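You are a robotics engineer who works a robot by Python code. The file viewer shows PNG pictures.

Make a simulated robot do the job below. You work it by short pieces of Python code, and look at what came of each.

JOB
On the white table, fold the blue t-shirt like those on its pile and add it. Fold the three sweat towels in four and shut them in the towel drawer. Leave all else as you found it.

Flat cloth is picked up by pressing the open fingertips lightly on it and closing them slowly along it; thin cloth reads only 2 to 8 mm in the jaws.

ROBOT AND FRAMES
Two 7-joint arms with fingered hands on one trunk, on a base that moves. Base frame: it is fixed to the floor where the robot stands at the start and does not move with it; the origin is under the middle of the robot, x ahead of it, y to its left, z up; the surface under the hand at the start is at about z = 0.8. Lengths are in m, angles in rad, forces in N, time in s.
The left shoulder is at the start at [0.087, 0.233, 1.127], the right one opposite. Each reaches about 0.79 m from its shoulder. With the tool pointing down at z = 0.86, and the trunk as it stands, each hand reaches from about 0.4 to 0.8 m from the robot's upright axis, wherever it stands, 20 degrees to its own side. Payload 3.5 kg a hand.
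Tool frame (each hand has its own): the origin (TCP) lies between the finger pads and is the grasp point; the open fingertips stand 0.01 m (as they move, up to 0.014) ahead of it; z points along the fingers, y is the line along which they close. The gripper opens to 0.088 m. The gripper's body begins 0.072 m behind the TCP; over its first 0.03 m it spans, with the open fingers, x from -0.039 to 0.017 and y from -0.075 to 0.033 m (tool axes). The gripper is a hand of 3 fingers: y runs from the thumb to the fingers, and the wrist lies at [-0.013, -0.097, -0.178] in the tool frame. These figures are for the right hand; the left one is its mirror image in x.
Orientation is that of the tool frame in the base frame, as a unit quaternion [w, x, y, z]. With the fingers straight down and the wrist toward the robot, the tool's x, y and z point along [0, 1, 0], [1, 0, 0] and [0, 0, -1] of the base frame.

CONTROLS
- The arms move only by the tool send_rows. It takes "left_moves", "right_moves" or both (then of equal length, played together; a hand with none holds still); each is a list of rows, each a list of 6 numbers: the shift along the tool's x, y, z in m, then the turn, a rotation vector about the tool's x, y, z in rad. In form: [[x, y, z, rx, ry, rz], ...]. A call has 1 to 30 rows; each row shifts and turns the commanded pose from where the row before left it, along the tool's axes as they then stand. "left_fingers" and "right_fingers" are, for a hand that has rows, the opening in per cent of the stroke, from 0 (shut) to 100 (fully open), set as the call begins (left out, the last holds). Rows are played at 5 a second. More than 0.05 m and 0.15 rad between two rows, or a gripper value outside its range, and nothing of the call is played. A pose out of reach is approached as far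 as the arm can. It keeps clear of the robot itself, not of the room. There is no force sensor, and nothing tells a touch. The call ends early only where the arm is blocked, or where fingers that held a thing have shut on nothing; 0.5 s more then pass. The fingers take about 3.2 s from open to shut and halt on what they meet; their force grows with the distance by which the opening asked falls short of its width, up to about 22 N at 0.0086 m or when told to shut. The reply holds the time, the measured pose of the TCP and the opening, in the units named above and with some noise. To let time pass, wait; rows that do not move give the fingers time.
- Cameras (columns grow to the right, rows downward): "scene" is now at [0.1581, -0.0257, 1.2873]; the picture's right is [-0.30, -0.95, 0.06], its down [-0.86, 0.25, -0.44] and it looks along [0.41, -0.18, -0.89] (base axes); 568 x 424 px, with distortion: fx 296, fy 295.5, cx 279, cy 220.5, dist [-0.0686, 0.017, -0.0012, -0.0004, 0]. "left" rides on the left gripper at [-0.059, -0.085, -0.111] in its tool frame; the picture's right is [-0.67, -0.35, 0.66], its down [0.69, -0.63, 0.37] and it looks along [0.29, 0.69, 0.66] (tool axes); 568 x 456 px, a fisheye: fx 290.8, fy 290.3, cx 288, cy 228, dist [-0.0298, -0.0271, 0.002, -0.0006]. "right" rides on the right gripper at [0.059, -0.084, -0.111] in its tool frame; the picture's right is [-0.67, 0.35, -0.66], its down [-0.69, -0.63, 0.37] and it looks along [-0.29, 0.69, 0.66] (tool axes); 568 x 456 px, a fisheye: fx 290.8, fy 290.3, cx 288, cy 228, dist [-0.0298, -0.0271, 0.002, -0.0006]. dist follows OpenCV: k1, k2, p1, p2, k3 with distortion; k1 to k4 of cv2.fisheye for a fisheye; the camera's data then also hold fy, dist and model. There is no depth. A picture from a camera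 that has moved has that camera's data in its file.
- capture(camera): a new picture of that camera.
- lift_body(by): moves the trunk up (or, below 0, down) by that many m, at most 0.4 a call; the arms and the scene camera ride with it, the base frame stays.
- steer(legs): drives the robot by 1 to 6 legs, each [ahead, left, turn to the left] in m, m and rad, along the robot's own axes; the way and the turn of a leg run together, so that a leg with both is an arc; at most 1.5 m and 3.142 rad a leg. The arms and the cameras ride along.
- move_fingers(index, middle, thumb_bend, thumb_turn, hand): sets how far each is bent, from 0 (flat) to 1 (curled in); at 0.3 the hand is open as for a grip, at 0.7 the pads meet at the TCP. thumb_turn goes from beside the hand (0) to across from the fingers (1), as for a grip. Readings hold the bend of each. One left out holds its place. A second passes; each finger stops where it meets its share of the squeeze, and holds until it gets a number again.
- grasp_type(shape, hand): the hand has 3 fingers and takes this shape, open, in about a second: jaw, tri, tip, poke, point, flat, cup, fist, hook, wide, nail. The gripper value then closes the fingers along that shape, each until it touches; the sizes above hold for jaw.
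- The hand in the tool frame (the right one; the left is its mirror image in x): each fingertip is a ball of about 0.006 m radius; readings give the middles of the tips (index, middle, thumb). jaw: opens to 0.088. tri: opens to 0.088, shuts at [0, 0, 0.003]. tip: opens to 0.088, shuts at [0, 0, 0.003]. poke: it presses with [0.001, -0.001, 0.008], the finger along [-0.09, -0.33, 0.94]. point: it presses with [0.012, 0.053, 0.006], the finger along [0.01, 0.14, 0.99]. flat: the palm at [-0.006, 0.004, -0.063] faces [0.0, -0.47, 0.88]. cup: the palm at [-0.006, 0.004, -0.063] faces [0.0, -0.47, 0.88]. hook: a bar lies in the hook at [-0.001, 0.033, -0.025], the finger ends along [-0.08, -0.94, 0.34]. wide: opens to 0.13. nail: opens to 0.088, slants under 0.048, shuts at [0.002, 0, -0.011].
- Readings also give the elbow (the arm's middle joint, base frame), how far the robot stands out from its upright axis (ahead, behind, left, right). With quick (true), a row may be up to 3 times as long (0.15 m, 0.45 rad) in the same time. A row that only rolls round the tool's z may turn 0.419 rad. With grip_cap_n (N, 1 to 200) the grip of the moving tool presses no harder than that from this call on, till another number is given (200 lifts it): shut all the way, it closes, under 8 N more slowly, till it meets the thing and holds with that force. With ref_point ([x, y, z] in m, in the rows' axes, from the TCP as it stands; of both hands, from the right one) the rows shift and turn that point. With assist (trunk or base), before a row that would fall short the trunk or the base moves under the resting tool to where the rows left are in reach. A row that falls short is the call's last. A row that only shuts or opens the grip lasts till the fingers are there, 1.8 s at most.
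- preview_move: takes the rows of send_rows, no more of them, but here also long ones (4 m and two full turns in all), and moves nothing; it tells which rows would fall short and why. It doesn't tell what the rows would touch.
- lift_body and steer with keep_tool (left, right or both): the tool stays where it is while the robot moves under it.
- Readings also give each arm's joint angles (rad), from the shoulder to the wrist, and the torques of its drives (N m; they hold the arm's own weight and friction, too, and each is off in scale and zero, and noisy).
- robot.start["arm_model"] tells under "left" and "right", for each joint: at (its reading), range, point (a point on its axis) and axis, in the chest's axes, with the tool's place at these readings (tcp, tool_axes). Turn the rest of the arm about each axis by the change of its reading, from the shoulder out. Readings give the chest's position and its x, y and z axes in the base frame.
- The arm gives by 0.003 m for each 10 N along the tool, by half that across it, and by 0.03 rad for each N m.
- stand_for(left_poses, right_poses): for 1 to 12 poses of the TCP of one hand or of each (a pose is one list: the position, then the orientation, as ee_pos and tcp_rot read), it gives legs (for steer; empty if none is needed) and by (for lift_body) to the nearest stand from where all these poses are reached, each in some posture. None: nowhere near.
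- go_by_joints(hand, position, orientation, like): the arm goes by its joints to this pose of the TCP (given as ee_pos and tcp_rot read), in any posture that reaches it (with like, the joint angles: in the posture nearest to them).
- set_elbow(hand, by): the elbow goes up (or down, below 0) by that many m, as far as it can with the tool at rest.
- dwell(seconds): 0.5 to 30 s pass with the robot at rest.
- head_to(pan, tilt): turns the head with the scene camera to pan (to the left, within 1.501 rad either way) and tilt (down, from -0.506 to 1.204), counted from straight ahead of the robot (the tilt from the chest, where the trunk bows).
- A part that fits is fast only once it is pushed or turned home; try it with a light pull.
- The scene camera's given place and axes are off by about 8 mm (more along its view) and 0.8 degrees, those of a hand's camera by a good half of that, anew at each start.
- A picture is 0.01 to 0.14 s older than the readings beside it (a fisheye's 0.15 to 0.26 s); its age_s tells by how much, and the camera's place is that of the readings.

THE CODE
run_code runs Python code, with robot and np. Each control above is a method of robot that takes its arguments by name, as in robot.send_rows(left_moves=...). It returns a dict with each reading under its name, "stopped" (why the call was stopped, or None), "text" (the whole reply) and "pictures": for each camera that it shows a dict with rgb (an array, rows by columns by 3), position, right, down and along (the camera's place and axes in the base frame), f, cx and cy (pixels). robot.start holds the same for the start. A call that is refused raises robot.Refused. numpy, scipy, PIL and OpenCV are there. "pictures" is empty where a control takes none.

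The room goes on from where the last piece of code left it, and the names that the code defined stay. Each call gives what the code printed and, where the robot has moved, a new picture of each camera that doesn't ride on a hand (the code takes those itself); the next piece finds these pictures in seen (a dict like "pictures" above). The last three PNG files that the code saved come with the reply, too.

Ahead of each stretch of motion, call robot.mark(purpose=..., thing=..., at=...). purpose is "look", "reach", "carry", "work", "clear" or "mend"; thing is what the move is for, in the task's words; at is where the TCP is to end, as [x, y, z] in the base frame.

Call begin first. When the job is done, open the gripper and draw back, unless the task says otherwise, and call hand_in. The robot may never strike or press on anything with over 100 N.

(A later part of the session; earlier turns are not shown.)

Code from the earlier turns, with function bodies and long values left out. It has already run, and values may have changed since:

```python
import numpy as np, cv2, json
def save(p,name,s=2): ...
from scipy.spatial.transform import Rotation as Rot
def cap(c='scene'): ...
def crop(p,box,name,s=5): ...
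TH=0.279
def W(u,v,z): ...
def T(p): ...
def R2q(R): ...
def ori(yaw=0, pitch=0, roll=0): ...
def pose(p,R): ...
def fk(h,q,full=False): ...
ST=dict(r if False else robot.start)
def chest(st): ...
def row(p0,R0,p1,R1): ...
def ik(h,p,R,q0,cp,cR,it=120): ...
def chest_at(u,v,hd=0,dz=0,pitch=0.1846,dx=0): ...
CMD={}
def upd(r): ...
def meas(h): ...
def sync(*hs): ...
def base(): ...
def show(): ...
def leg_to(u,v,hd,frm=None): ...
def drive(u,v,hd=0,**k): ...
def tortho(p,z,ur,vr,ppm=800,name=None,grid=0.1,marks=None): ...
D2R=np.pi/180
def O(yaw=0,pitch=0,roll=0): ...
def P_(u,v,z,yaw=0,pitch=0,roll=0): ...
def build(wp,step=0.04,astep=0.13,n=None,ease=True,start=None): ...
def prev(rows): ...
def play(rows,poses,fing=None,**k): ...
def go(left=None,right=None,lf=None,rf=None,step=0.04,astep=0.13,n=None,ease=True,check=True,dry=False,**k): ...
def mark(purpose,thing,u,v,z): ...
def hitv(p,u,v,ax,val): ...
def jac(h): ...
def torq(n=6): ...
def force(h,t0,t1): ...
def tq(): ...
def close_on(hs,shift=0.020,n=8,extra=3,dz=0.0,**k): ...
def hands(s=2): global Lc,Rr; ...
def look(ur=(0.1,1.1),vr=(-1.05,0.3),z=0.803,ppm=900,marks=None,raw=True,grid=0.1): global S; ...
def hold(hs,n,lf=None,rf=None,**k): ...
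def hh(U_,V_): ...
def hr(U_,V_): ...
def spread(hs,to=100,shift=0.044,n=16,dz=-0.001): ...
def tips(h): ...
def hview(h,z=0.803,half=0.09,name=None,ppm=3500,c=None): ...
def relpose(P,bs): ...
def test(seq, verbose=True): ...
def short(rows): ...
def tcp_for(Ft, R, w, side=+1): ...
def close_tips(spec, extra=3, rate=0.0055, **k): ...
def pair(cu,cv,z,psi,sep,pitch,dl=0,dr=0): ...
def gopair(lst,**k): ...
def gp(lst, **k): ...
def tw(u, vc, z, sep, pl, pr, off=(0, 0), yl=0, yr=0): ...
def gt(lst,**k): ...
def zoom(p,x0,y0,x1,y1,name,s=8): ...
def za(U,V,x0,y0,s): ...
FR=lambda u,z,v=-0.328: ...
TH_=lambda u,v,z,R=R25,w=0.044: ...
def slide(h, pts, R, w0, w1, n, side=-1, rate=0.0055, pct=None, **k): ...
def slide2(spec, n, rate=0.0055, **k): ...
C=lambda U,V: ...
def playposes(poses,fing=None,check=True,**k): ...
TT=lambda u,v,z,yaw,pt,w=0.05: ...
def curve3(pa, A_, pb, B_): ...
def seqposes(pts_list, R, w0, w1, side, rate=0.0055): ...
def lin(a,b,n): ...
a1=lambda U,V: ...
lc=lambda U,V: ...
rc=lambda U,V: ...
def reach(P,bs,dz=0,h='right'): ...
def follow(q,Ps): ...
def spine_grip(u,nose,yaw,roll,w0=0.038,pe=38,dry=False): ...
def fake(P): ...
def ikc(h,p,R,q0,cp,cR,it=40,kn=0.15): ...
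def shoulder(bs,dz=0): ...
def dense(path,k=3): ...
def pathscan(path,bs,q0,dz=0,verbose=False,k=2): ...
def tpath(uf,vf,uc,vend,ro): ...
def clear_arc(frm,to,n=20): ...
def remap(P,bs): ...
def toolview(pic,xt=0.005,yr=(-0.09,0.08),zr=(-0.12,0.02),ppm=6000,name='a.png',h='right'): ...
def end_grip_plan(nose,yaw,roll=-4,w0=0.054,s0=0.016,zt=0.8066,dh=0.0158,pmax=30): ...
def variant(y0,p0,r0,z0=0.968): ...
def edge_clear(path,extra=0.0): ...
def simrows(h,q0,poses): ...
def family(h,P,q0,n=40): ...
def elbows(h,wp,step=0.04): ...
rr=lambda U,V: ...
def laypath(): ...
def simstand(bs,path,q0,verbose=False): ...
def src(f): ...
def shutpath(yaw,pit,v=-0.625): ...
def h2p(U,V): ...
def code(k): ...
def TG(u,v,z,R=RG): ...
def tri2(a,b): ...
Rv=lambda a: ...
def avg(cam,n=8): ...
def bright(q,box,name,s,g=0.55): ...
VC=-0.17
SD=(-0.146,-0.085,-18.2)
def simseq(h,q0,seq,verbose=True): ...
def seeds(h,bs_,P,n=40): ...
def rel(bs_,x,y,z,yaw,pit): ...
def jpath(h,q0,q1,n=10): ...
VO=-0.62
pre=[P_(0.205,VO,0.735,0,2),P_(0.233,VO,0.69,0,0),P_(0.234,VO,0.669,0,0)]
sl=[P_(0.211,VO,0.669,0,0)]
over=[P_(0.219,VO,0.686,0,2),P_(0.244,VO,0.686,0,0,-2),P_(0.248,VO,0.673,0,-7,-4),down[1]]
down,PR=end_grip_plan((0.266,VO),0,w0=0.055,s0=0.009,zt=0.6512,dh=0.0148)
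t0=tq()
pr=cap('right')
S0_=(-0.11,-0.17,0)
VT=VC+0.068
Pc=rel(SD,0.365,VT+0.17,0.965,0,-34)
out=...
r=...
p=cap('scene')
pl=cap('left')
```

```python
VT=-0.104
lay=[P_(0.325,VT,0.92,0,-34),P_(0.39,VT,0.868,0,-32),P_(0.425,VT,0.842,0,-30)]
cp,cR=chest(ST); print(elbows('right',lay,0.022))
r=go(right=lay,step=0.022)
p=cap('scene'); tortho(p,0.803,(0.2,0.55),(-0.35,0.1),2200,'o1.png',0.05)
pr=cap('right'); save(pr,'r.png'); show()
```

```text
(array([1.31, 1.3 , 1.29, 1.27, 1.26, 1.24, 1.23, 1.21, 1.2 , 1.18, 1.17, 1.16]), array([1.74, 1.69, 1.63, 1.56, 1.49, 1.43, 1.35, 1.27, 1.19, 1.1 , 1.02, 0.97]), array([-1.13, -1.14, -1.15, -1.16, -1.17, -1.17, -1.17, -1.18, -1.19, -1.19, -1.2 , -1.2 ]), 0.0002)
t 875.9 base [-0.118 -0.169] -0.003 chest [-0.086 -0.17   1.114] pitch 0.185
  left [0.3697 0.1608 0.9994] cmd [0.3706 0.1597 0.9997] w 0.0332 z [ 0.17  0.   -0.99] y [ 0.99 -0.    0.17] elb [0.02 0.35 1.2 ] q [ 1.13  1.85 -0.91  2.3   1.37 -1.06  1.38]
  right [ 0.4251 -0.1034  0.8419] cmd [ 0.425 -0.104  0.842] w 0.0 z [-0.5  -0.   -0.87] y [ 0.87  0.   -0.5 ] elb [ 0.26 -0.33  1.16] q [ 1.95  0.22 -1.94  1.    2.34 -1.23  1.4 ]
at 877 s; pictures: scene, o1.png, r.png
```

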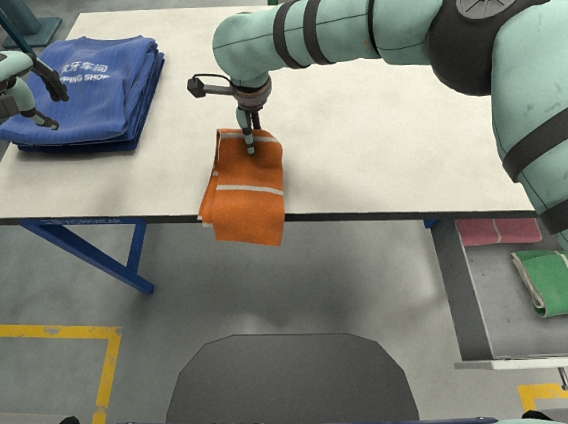

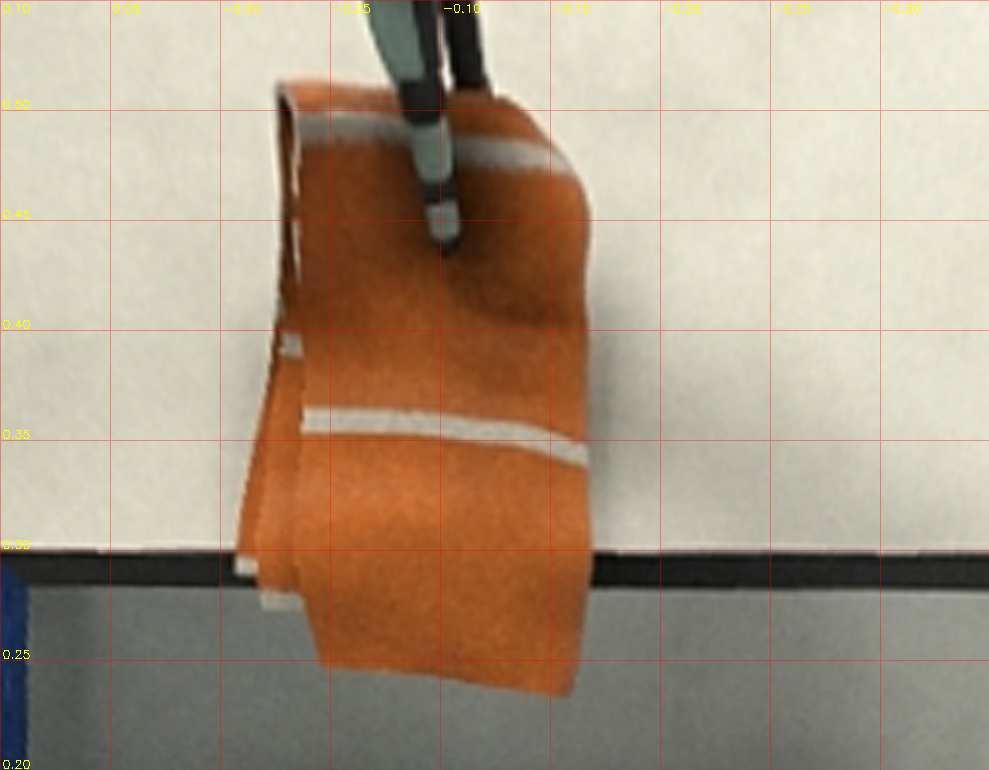

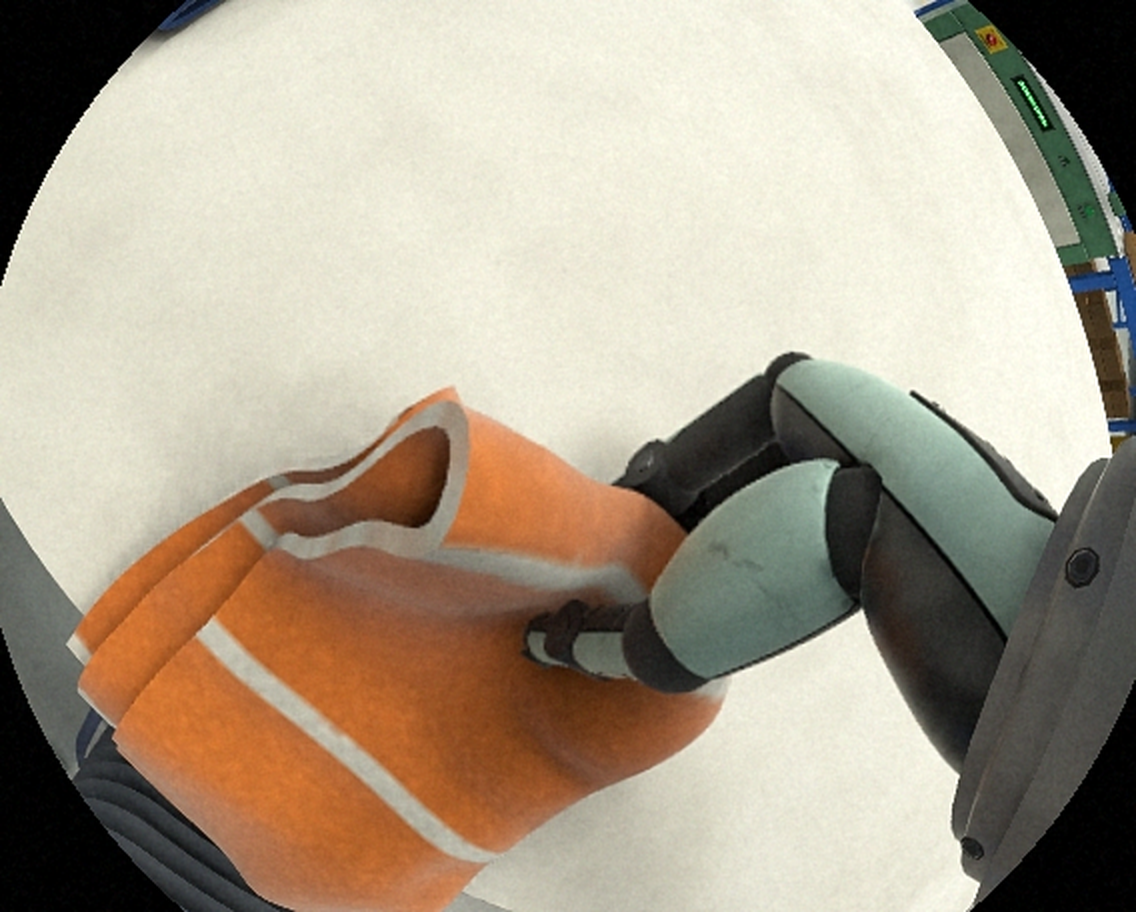

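```python
r=go(right=[P_(0.443,VT+0.002,0.832,1,-30),P_(0.455,VT+0.003,0.827,2,-30)],n=4,ease=False)
th0=np.array(tips('right')[2]); PR=[]
for i in range(9):
    w=min(0.050,0.003+0.0055*(i+1)); f=(i+1)/9
    PR.append(tcp_for(th0+np.array([0.016*f,0,0.006*f]),O(2,-30+18*f,0),w,-1))
mark('mend','orange sweat towel',0.38,-0.05,0.85)
r=playposes({'right':PR},{'right':0.050/0.088*100})
wp=[P_(0.492,VT,0.868,8,-10),P_(0.44,-0.075,0.885,50,-12),P_(0.385,-0.055,0.86,88,-14)]
cp,cR=chest(ST); print(elbows('right',wp,0.028))
if go(right=wp,step=0.028,dry=True): r=go(right=wp,step=0.028)
show()
p=cap('scene'); tortho(p,0.808,(0.2,0.55),(-0.25,0.08),2800,'o1.png',0.02)
pr=cap('right'); save(pr,'r.png'); tortho(pr,0.812,(0.24,0.52),(-0.2,0.04),3400,'o2.png',0.02)
```

```text
(array([1.17, 1.18, 1.18, 1.18, 1.18, 1.18, 1.18, 1.17, 1.16, 1.16, 1.15, 1.14, 1.13, 1.13]), array([1.  , 1.03, 1.05, 1.08, 1.11, 1.14, 1.16, 1.18, 1.18, 1.18, 1.18, 1.18, 1.18, 1.17]), array([-0.95, -0.93, -0.91, -0.9 , -0.89, -0.89, -0.9 , -0.92, -0.94, -0.97, -1.01, -1.04, -1.07, -1.09]), 0.0003)
14 every row is in reach
t 884.2 base [-0.118 -0.169] -0.003 chest [-0.086 -0.17   1.114] pitch 0.184
  left [0.3698 0.1608 0.9996] cmd [0.3706 0.1597 0.9997] w 0.0332 z [ 0.17  0.   -0.99] y [ 0.99 -0.    0.17] elb [0.02 0.35 1.2 ] q [ 1.13  1.85 -0.91  2.3   1.37 -1.05  1.38]
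  right [ 0.3842 -0.055   0.8606] cmd [ 0.385 -0.055  0.86 ] w 0.0503 z [-0.   -0.24 -0.97] y [ 0.03  0.97 -0.24] elb [ 0.27 -0.36  1.13] q [ 1.8   0.31 -1.58  1.2   2.15 -1.08 -0.08]
at 884 s; pictures: scene, o1.png, r.png, o2.png
```

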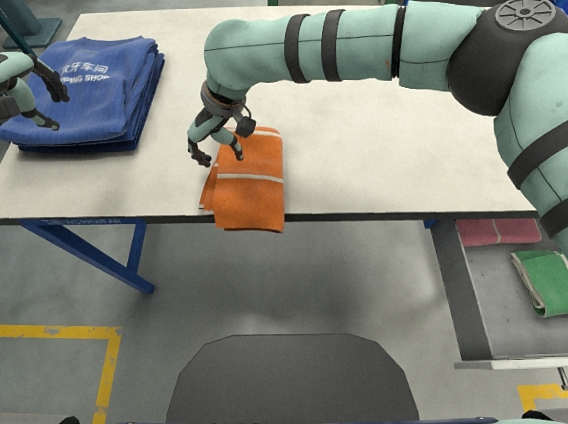

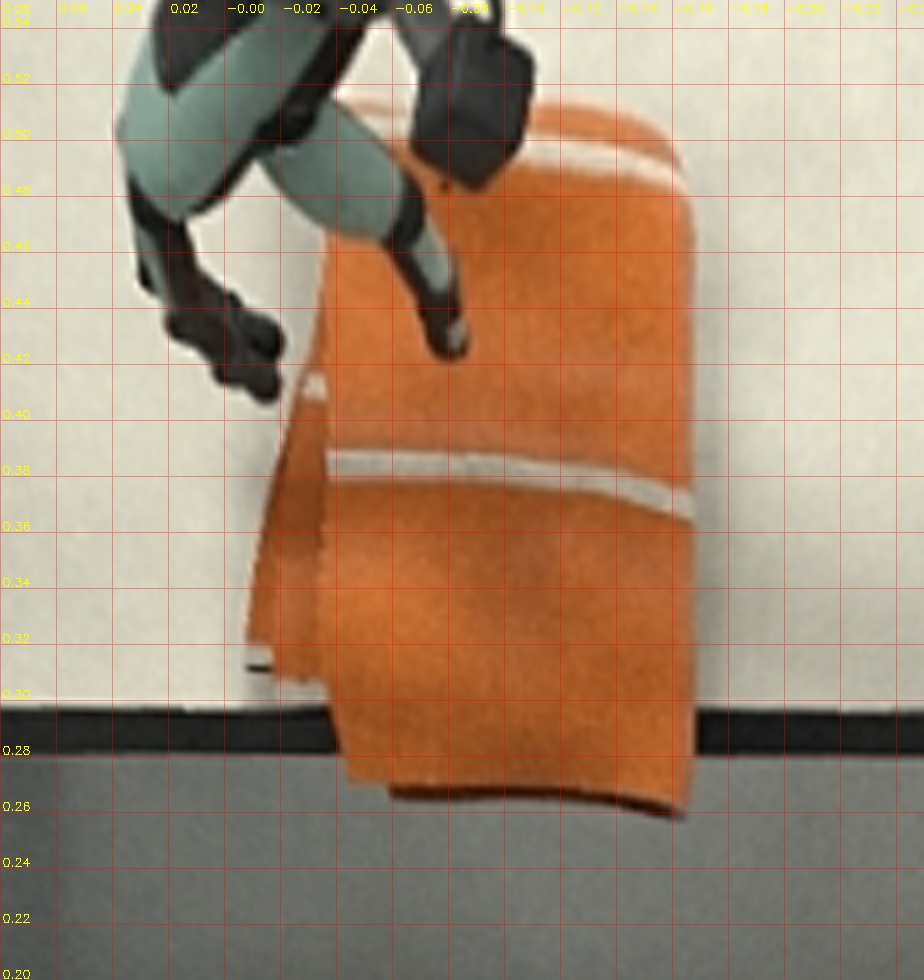

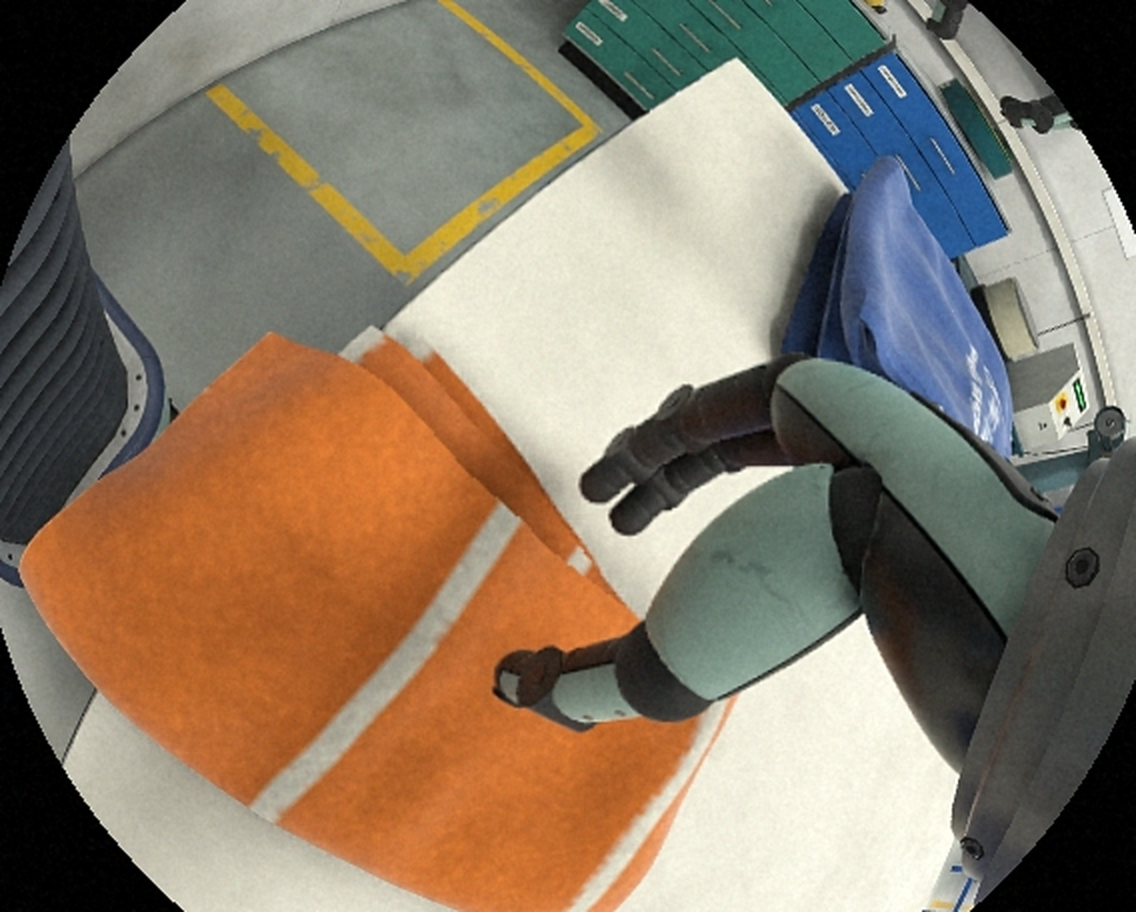

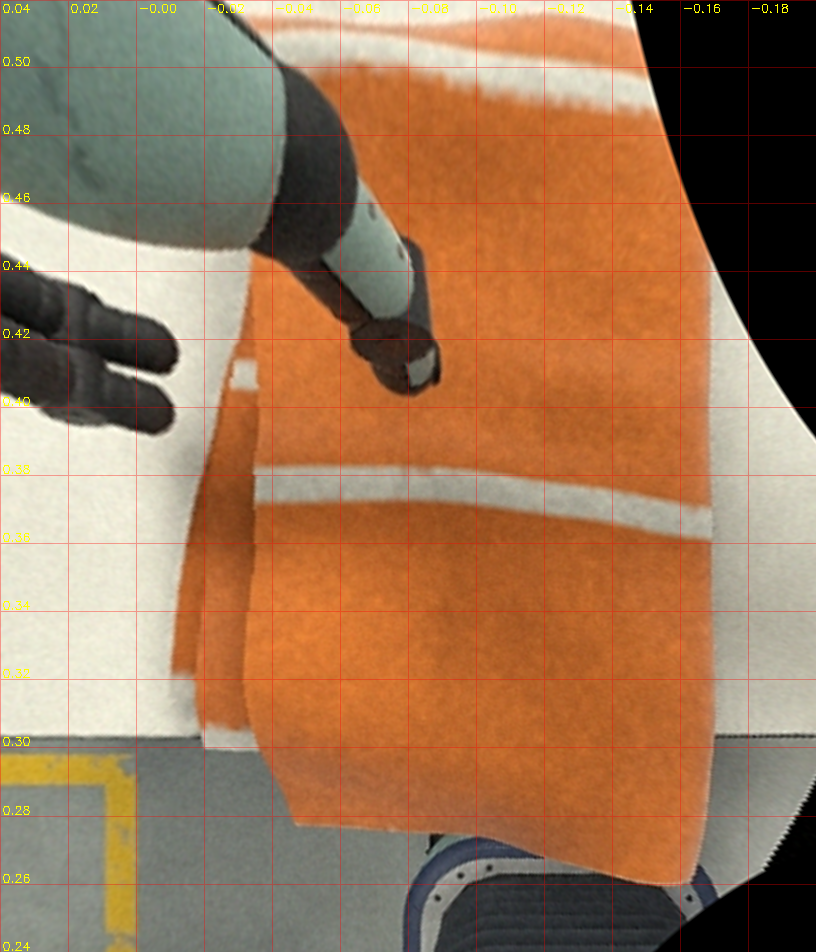

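```python
crop(p,(195,160,245,240),'c1.png',12); crop(pr,(160,150,320,310),'c2.png',6)
print(T(pr['position']),T(p['position']))
def fromortho(c,u,v,z): return (np.array(c),np.array([u,v,z])-np.array(c))
def tri3(*rs):
    A=np.zeros((3,3)); bb=np.zeros(3)
    for o,d in rs:
        d=d/np.linalg.norm(d); M=np.eye(3)-np.outer(d,d); A+=M; bb+=M@o
    X=np.linalg.solve(A,bb); return X.round(4),[round(float(np.linalg.norm(np.cross(X-o,d/np.linalg.norm(d)))),4) for o,d in rs]
cs,cr=T(p['position']),T(pr['position'])
S_=lambda x,y:(0.55-y/2800,0.08-x/2800,0.808); R_=lambda x,y:(0.52-y/3400,0.04-x/3400,0.812)
for nm,a,b in(('L1 stripe',(328,464),(255,486)),('L2 stripe',(304,385),(231,374)),('L3 corner',(247,665),(172,700)),('L1 corner',(351,781),(296,824)),('L2 corner',(275,700),(204,748))):
    print(nm,tri3(fromortho(cs,*S_(*a)),fromortho(cr,*R_(*b))))
```

```text
[ 0.3213 -0.1101  0.9867] [ 0.0421 -0.161   1.2904]
L1 stripe (array([ 0.3727, -0.041 ,  0.8248]), [0.0005, 0.0005])
L2 stripe (array([ 0.4082, -0.0298,  0.8145]), [0.0007, 0.0007])
L3 corner (array([ 0.3138, -0.0073,  0.8059]), [0.0002, 0.0002])
L1 corner (array([ 0.2747, -0.0432,  0.8005]), [0.0003, 0.0003])
L2 corner (array([ 0.2996, -0.0184,  0.8088]), [0.0, 0.0])
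at 884 s; pictures: c1.png, c2.png
```

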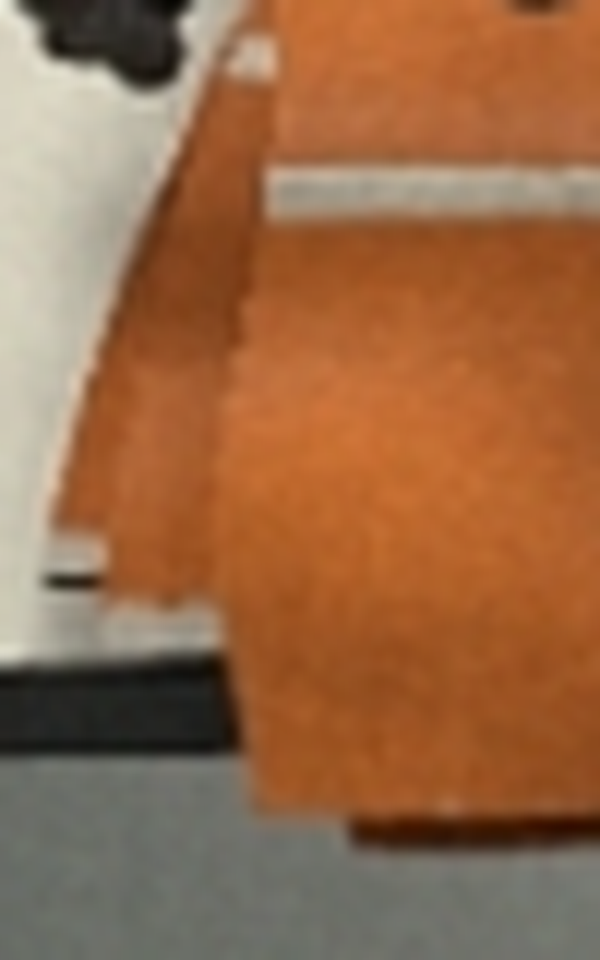

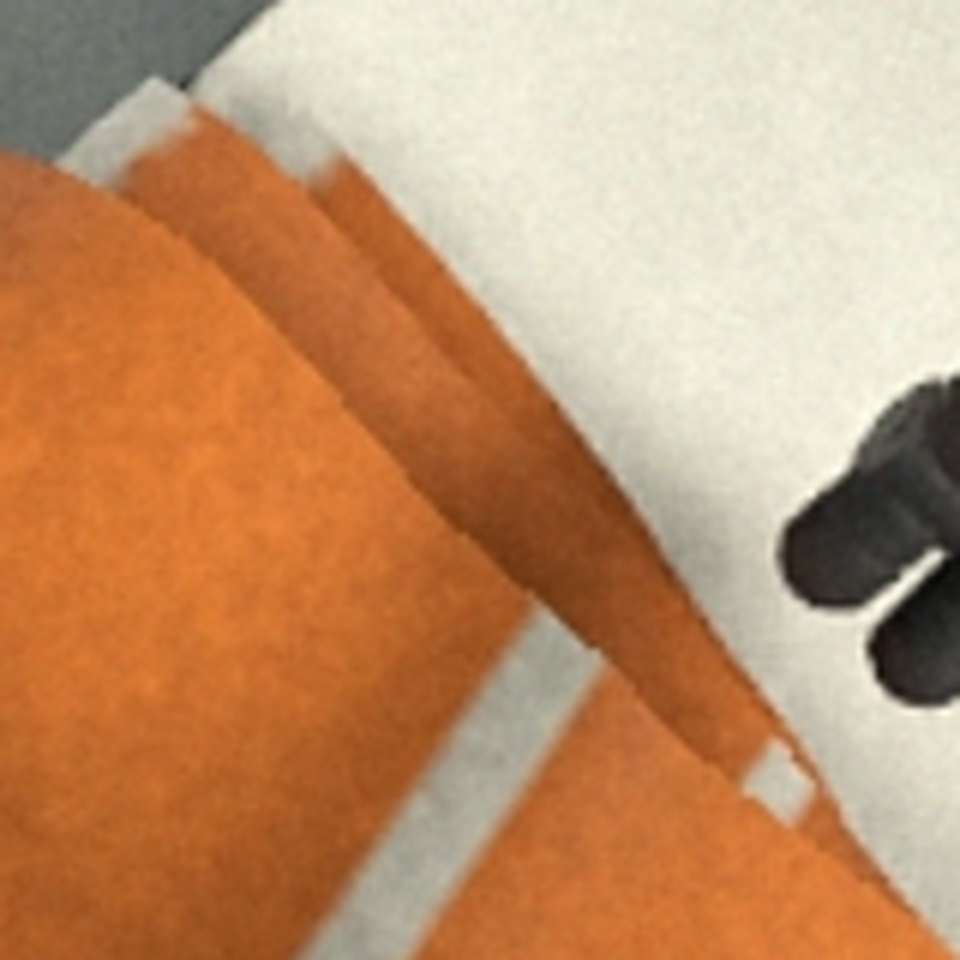

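```python
down,PR=end_grip_plan((0.370,-0.025),90,roll=-2,w0=0.050,s0=0.011,zt=0.8168,dh=0.0048)
flip=[P_(0.371,-0.088,0.858,90,-14),P_(0.371,-0.15,0.893,90,0),P_(0.371,-0.215,0.872,90,18),P_(0.371,-0.252,0.826,90,32)]
cp,cR=chest(ST); print(elbows('right',[down[1],PR[-1]]+flip,0.025))
if go(right=[down[1],PR[-1]]+flip,dry=True):
    mark('mend','orange sweat towel',0.371,-0.252,0.826)
    r=go(right=[down[1]],n=4)
    print(np.round(tips('right'),4))
    r=playposes({'right':PR[:12]},{'right':0},grip_cap_n=12)
    f_=np.array(ST['right_fingertips']); print(f_)
    if f_[0][1]-f_[2][1]>0.012 and not r['stopped']: r=go(right=flip[:1],n=3,ease=False)
pr=cap('right'); save(pr,'r.png'); p=cap('scene'); crop(p,(170,100,330,250),'c1.png',6); print(ST['right_fingertips'])
```

```text
(array([1.12, 1.1 , 1.1 , 1.12, 1.13, 1.14, 1.14, 1.14, 1.13, 1.1 , 1.08, 1.05, 1.02, 1.  , 0.99]), array([1.2 , 1.26, 1.28, 1.27, 1.31, 1.38, 1.49, 1.58, 1.65, 1.7 , 1.72, 1.7 , 1.66, 1.6 , 1.56]), array([-1.02, -0.9 , -0.88, -0.99, -1.03, -1.03, -0.98, -0.93, -0.89, -0.84, -0.81, -0.82, -0.86, -0.91, -0.94]), 0.0003)
13 every row is in reach
[[ 0.3642 -0.0143  0.8172]
 [ 0.3774 -0.0142  0.8177]
 [ 0.3688 -0.078   0.8227]]
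[[ 0.0072  0.0006  0.0038]
 [-0.0089  0.0023  0.0043]
 [ 0.0016 -0.015   0.004 ]]
[[0.0085, 0.0011, 0.0032], [-0.0099, 0.0018, 0.0041], [0.0016, -0.015, 0.004]]
at 889 s; pictures: scene, r.png, c1.png
```

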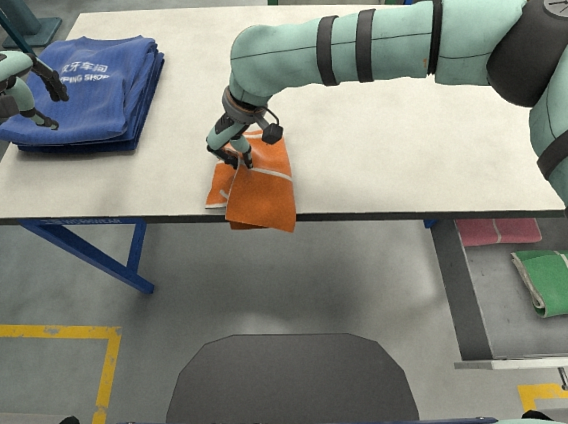

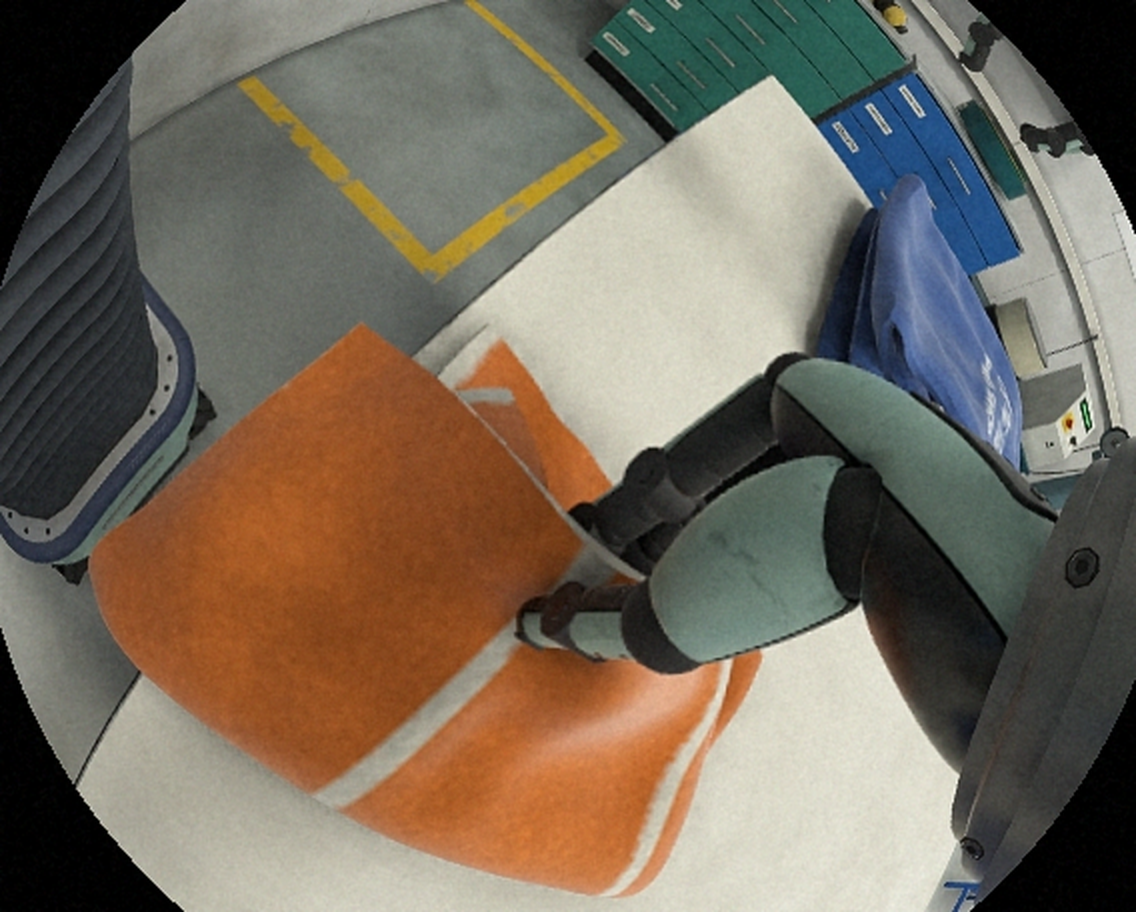

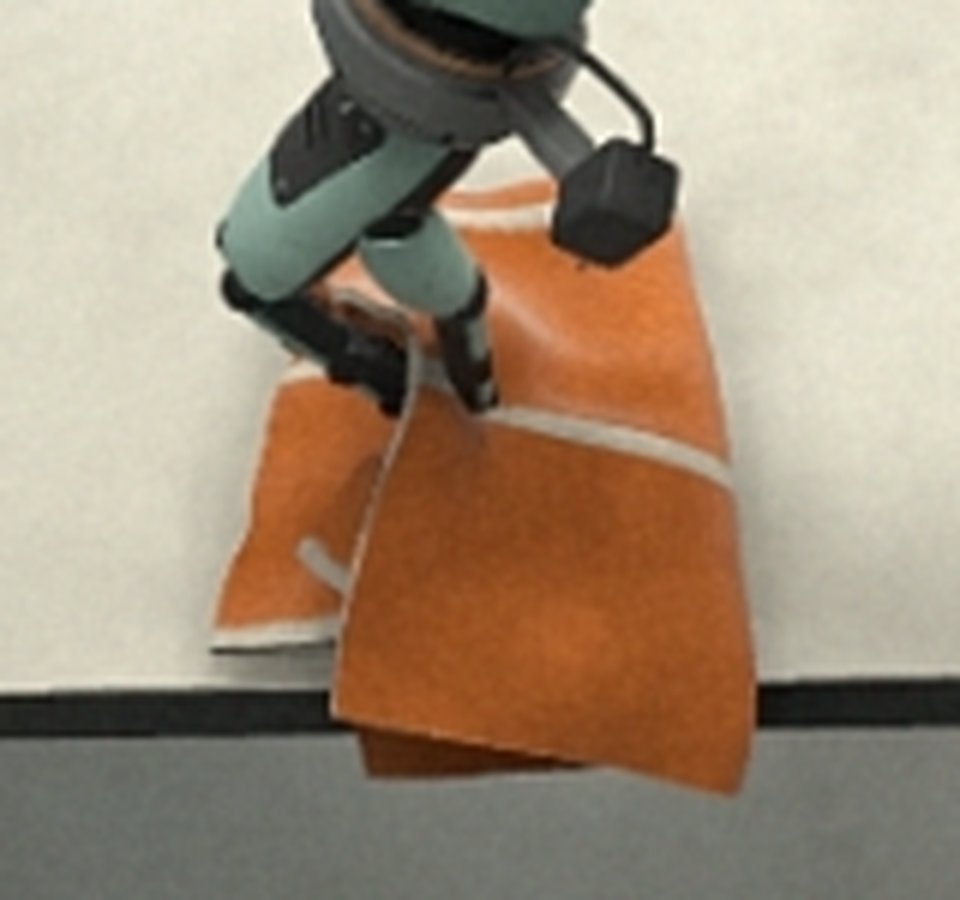

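```python
flip2=[P_(0.371,-0.16,0.897,90,0),P_(0.370,-0.228,0.876,90,18),P_(0.369,-0.268,0.830,90,33)]
r=go(right=flip2,step=0.02)
show(); print(ST['right_fingertips'])
pr=cap('right'); save(pr,'r.png'); p=cap('scene'); tortho(p,0.806,(0.2,0.55),(-0.40,0.04),2400,'o1.png',0.02)
```

```text
t 892.4 base [-0.118 -0.169] -0.003 chest [-0.087 -0.171  1.115] pitch 0.183
  left [0.3697 0.16   0.9999] cmd [0.3706 0.1597 0.9997] w 0.0332 z [ 0.17  0.   -0.99] y [ 0.99 -0.    0.17] elb [0.02 0.35 1.2 ] q [ 1.13  1.85 -0.91  2.29  1.37 -1.05  1.38]
  right [ 0.3682 -0.2692  0.8312] cmd [ 0.369 -0.268  0.83 ] w 0.0 z [ 0.    0.55 -0.84] y [0.   0.84 0.55] elb [ 0.15 -0.61  0.98] q [ 0.84  0.94 -0.85  1.58  2.61 -1.01 -1.17]
[[0.0085, 0.0011, 0.0032], [-0.0108, 0.0041, 0.0053], [-0.0009, -0.0135, 0.0038]]
at 893 s; pictures: scene, r.png, o1.png
```

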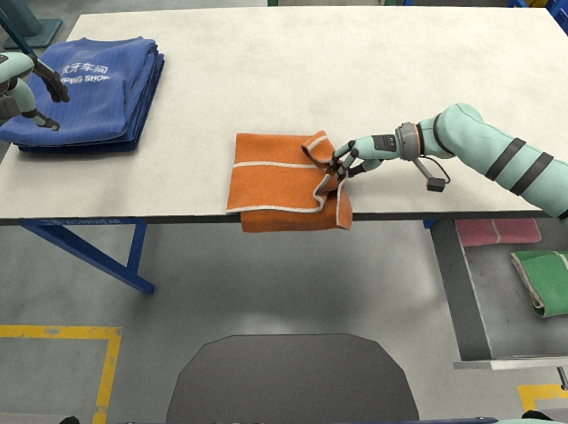

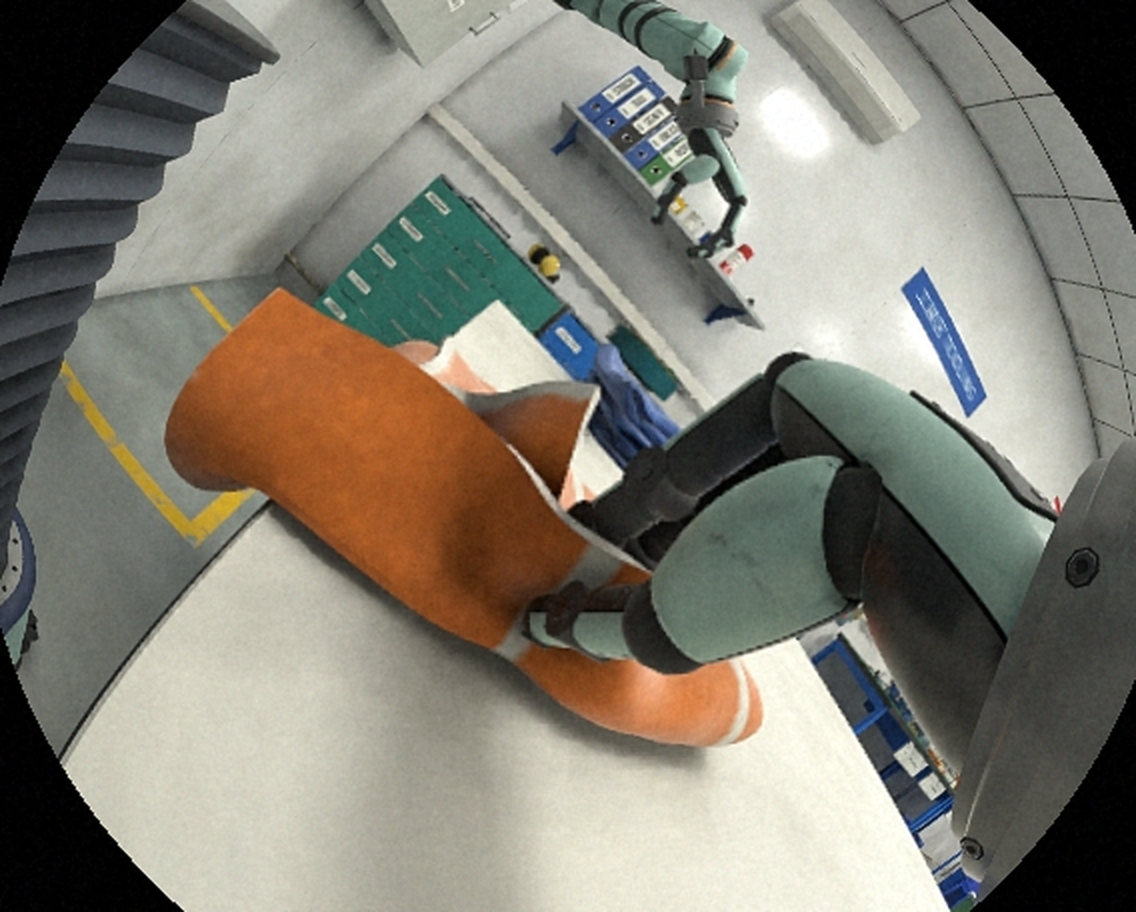

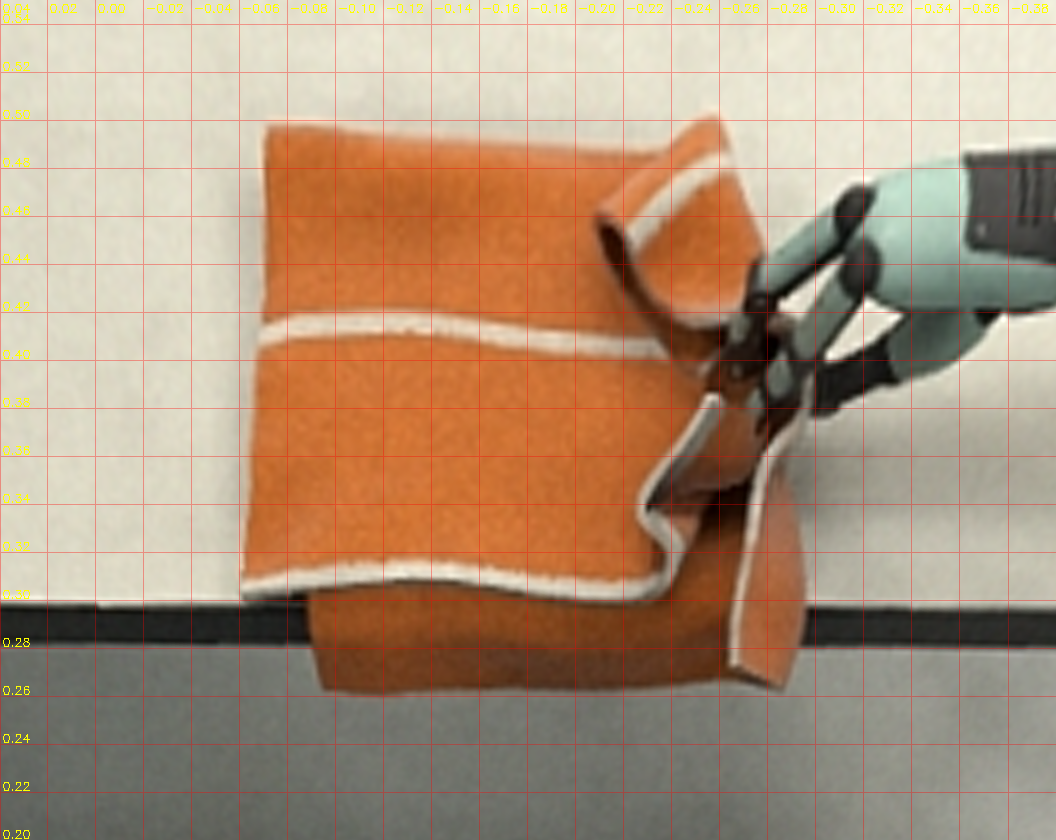

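```python
r=go(right=[P_(0.366,-0.288,0.821,88,38)],n=3,ease=False)
th=np.array(tips('right')[2]); print(np.round(tips('right'),4))
PR=[]
pts=lin(th,th+np.array([0,-0.004,0.0]),3)+lin(th+np.array([0,-0.004,0.0]),th+np.array([-0.004,-0.062,0.004]),7)
for i,q_ in enumerate(pts):
    PR.append(tcp_for(q_,O(88,38-16*max(0,i-2)/7),min(0.05,0.004+0.0055*(i+1)),-1))
r=playposes({'right':PR},{'right':57})
show(); print(np.round(tips('right'),4))
pr=cap('right'); save(pr,'r.png'); p=cap('scene'); tortho(p,0.806,(0.2,0.55),(-0.44,0.0),2400,'o1.png',0.02)
```

```text
[[ 0.3569 -0.2844  0.8229]
 [ 0.3756 -0.2819  0.8225]
 [ 0.3655 -0.2963  0.8124]]
t 897.4 base [-0.118 -0.169] -0.003 chest [-0.086 -0.171  1.114] pitch 0.184
  left [0.3699 0.1599 0.9999] cmd [0.3706 0.1597 0.9997] w 0.0332 z [ 0.17  0.   -0.99] y [ 0.99 -0.    0.17] elb [0.02 0.35 1.2 ] q [ 1.13  1.85 -0.91  2.29  1.37 -1.05  1.37]
  right [ 0.3621 -0.3299  0.8311] cmd [ 0.3625 -0.3307  0.8308] w 0.051 z [ 0.01  0.37 -0.93] y [0.03 0.93 0.37] elb [ 0.12 -0.64  0.99] q [ 0.78  1.05 -0.73  1.67  2.42 -1.12 -0.93]
[[ 0.3578 -0.2995  0.8393]
 [ 0.3722 -0.2997  0.8398]
 [ 0.361  -0.359   0.8168]]
at 897 s; pictures: scene, r.png, o1.png
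```

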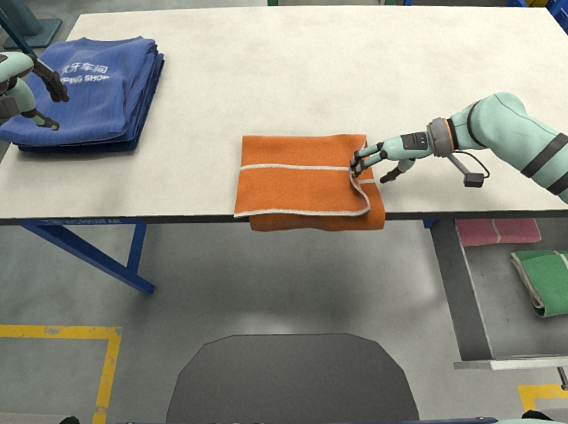

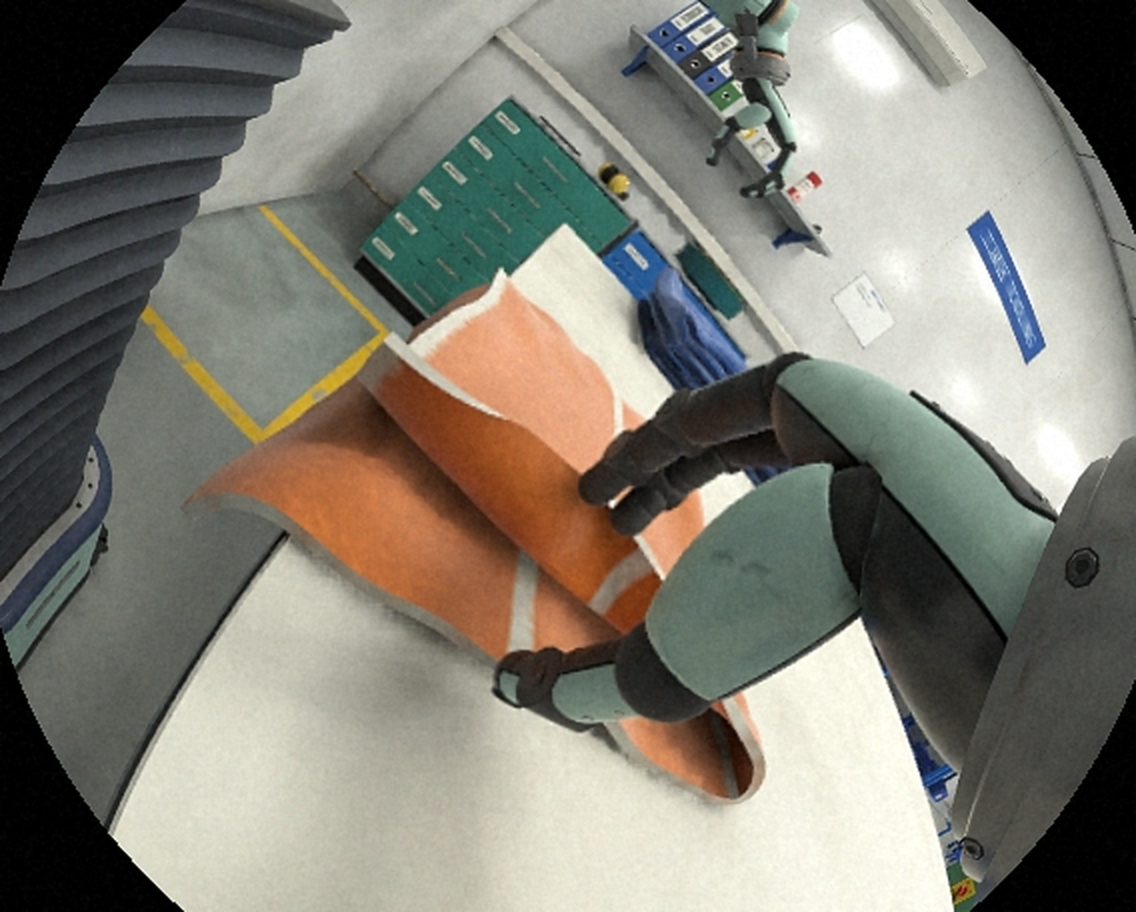

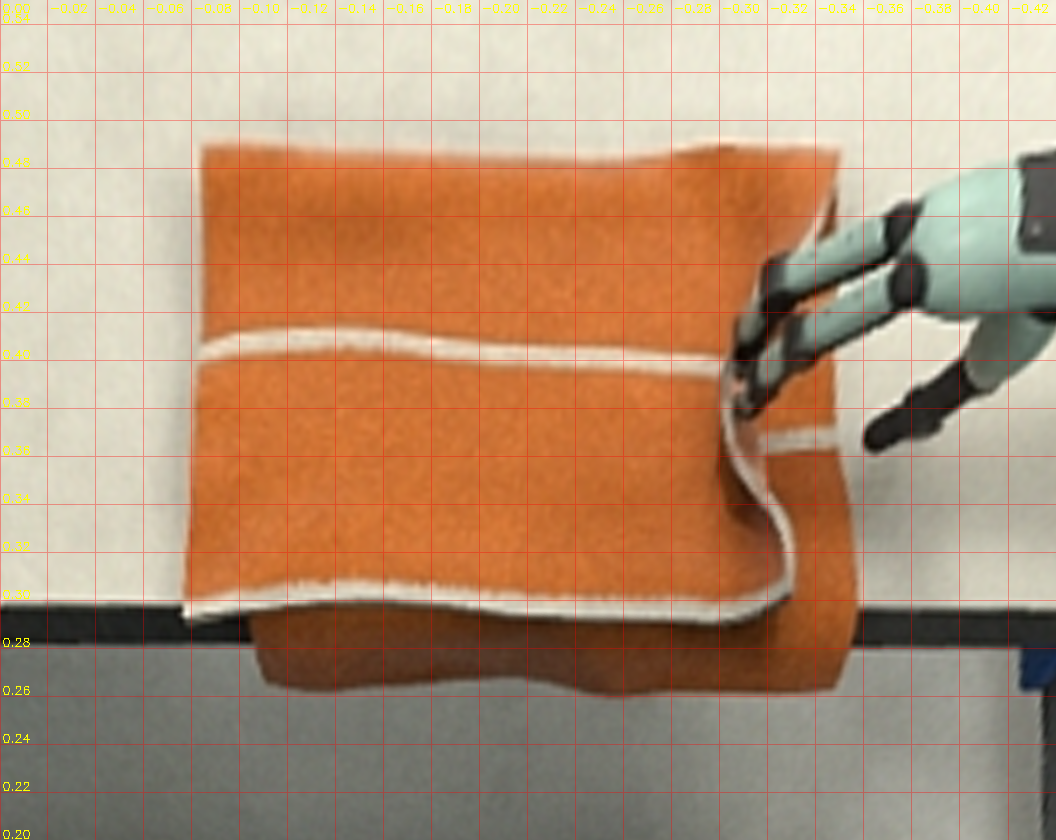

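```python
VP=-0.232; VC=-0.20; SEP=0.205
S1_=(-0.175,-0.215,0); S2_=(0.028,VC-0.04,0)
fold1=[(0.275,VP,0.85,SEP,54,54),(0.32,-0.22,0.96,SEP,25,25),(0.33,VC,1.12,SEP,8,8),(0.315,VC,1.24,SEP,3,3),(0.298,VC,1.205,SEP,3,3),(0.48,VC,1.135,SEP,6,6),(0.618,VC,1.012,SEP,12,12),(0.483,VC,0.985,SEP,20,20),(0.374,VC,0.828,SEP,42,42),(0.345,VC,0.838,SEP,42,42),(0.335,VC,0.90,SEP,20,20)]
def seqs(h):
    i=0 if h=='left' else 1; sg=1-2*i
    pre_=[P_(0.33,0.06,0.93,0,25),P_(0.26,VP+0.13,0.86,0,45)] if h=='left' else [P_(0.30,-0.39,0.885,45,28),P_(0.25,VP-0.107,0.85,5,48)]
    return [('pinch',S1_,pre_+[P_(0.25,VP+sg*SEP/2,0.812,0,62),P_(0.281,VP+sg*SEP/2,0.799,0,62)]),('fold1',S1_,[tw(*a)[i] for a in fold1])]
for h in('left','right'):
    print(h); simseq(h,ST[h+'_joint angles'],seqs(h))
    sq=seqs(h); sq=[('pinch',S1_,sq[0][2][1:]),sq[1]]; cand=[]
    for q in seeds(h,S1_,sq[0][2][0],40):
        qe,res=simseq(h,q,sq,False); cand.append((max(r_[0] for r_ in res),-min(r_[1] for r_ in res),q))
    cand.sort(key=lambda a:(a[0]>0.002,a[1] if a[0]<=0.002 else a[0]))
    print('  ',[(round(c[0],3),round(float(-c[1]),2),c[2].round(2).tolist()) for c in cand[:4]])
```

```text
left
pinch    err 0.0003 marg 0.03(j4) dq 0.17 lowest elbow [0.04 0.16 0.88] q [ 0.69  0.63 -1.46  1.92 -0.54 -1.92  2.42]
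fold1    err 0.0003 marg 0.03(j6) dq 0.39 lowest elbow [0.03 0.1  0.85] q [ 0.57  0.3  -0.41  2.23  0.52 -1.97  1.25]
   [(0.056, 0.03, [-0.2, -0.11, -0.45, 2.33, -0.46, -0.71, 0.53]), (0.056, 0.03, [0.02, 0.29, -0.64, 2.34, -0.54, -1.11, 1.15]), (0.056, 0.03, [-0.33, -0.37, -0.37, 2.32, -0.17, -0.55, -0.03]), (0.116, 0.03, [-0.33, -0.37, -0.37, 2.32, 2.69, 0.55, 2.83])]
right
pinch    err 0.0003 marg 0.03(j2) dq 0.53 lowest elbow [-0.19 -0.49  0.82] q [-0.29 -0.37 -0.18  1.92 -0.67  0.27  0.16]
fold1    err 0.2481 marg 0.03(j6) dq 0.48 lowest elbow [-0.16 -0.37  0.82] q [ 1.72 -0.24  0.47  0.06 -0.59 -1.3   1.23]
   [(0.233, 0.03, [1.45, 0.74, -2.16, 2.35, 0.6, -2.67, -2.97]), (0.248, 0.03, [0.74, 0.9, -1.42, 2.37, -0.24, -1.88, 2.24]), (0.248, 0.03, [0.1, 0.56, -0.76, 2.35, -0.6, -1.14, 1.46]), (0.248, 0.03, [-0.22, 0.07, -0.45, 2.33, -0.48, -0.61, 0.65])]
at 897 s; pictures: none, as the robot has not moved
```

```python
def prev_at(bs_,wp):
    # preview waypoints (table frame) as if the base stood at bs_, the hands having ridden along
    b,h0=base(); Rz=Rot.from_rotvec([0,0,h0-(TH+bs_[2]*D2R)]).as_matrix(); b1=W(bs_[0],bs_[1],0)
    a={}
    for h,w in wp.items():
        ps=[CMD[h]]+[(b+Rz@(P[0]-b1),Rz@P[1]) for P in w]
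        a[h+'_moves']=[[float(x) for x in row(*x0,*x1)] for x0,x1 in zip(ps[:-1],ps[1:])]
    try:
        r=robot.preview_move(**a); return r['text'] if isinstance(r,dict) else r
    except robot.Refused as e: return 'refused '+str(e)
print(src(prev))
for h in('left','right'):
    sq=seqs(h); w=sq[0][2]+sq[1][2]
    print(h,len(w),prev_at(S1_,{h:w})[:700])
```

```text
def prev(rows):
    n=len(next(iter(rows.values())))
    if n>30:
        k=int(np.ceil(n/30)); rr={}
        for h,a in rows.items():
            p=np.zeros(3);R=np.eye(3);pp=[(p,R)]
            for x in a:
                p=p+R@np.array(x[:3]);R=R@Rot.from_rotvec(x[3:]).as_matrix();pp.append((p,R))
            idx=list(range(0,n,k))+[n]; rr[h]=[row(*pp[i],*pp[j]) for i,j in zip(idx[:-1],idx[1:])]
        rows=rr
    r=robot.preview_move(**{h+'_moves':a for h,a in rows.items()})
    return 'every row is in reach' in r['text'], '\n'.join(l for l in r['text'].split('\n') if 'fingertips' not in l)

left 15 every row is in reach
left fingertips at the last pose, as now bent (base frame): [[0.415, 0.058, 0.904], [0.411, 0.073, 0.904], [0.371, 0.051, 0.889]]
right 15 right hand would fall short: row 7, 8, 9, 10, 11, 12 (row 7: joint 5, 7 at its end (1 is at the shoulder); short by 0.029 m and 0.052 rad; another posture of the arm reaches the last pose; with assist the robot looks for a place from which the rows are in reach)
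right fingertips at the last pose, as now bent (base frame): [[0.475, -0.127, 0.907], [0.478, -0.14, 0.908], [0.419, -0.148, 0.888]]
at 897 s; pictures: scene
```

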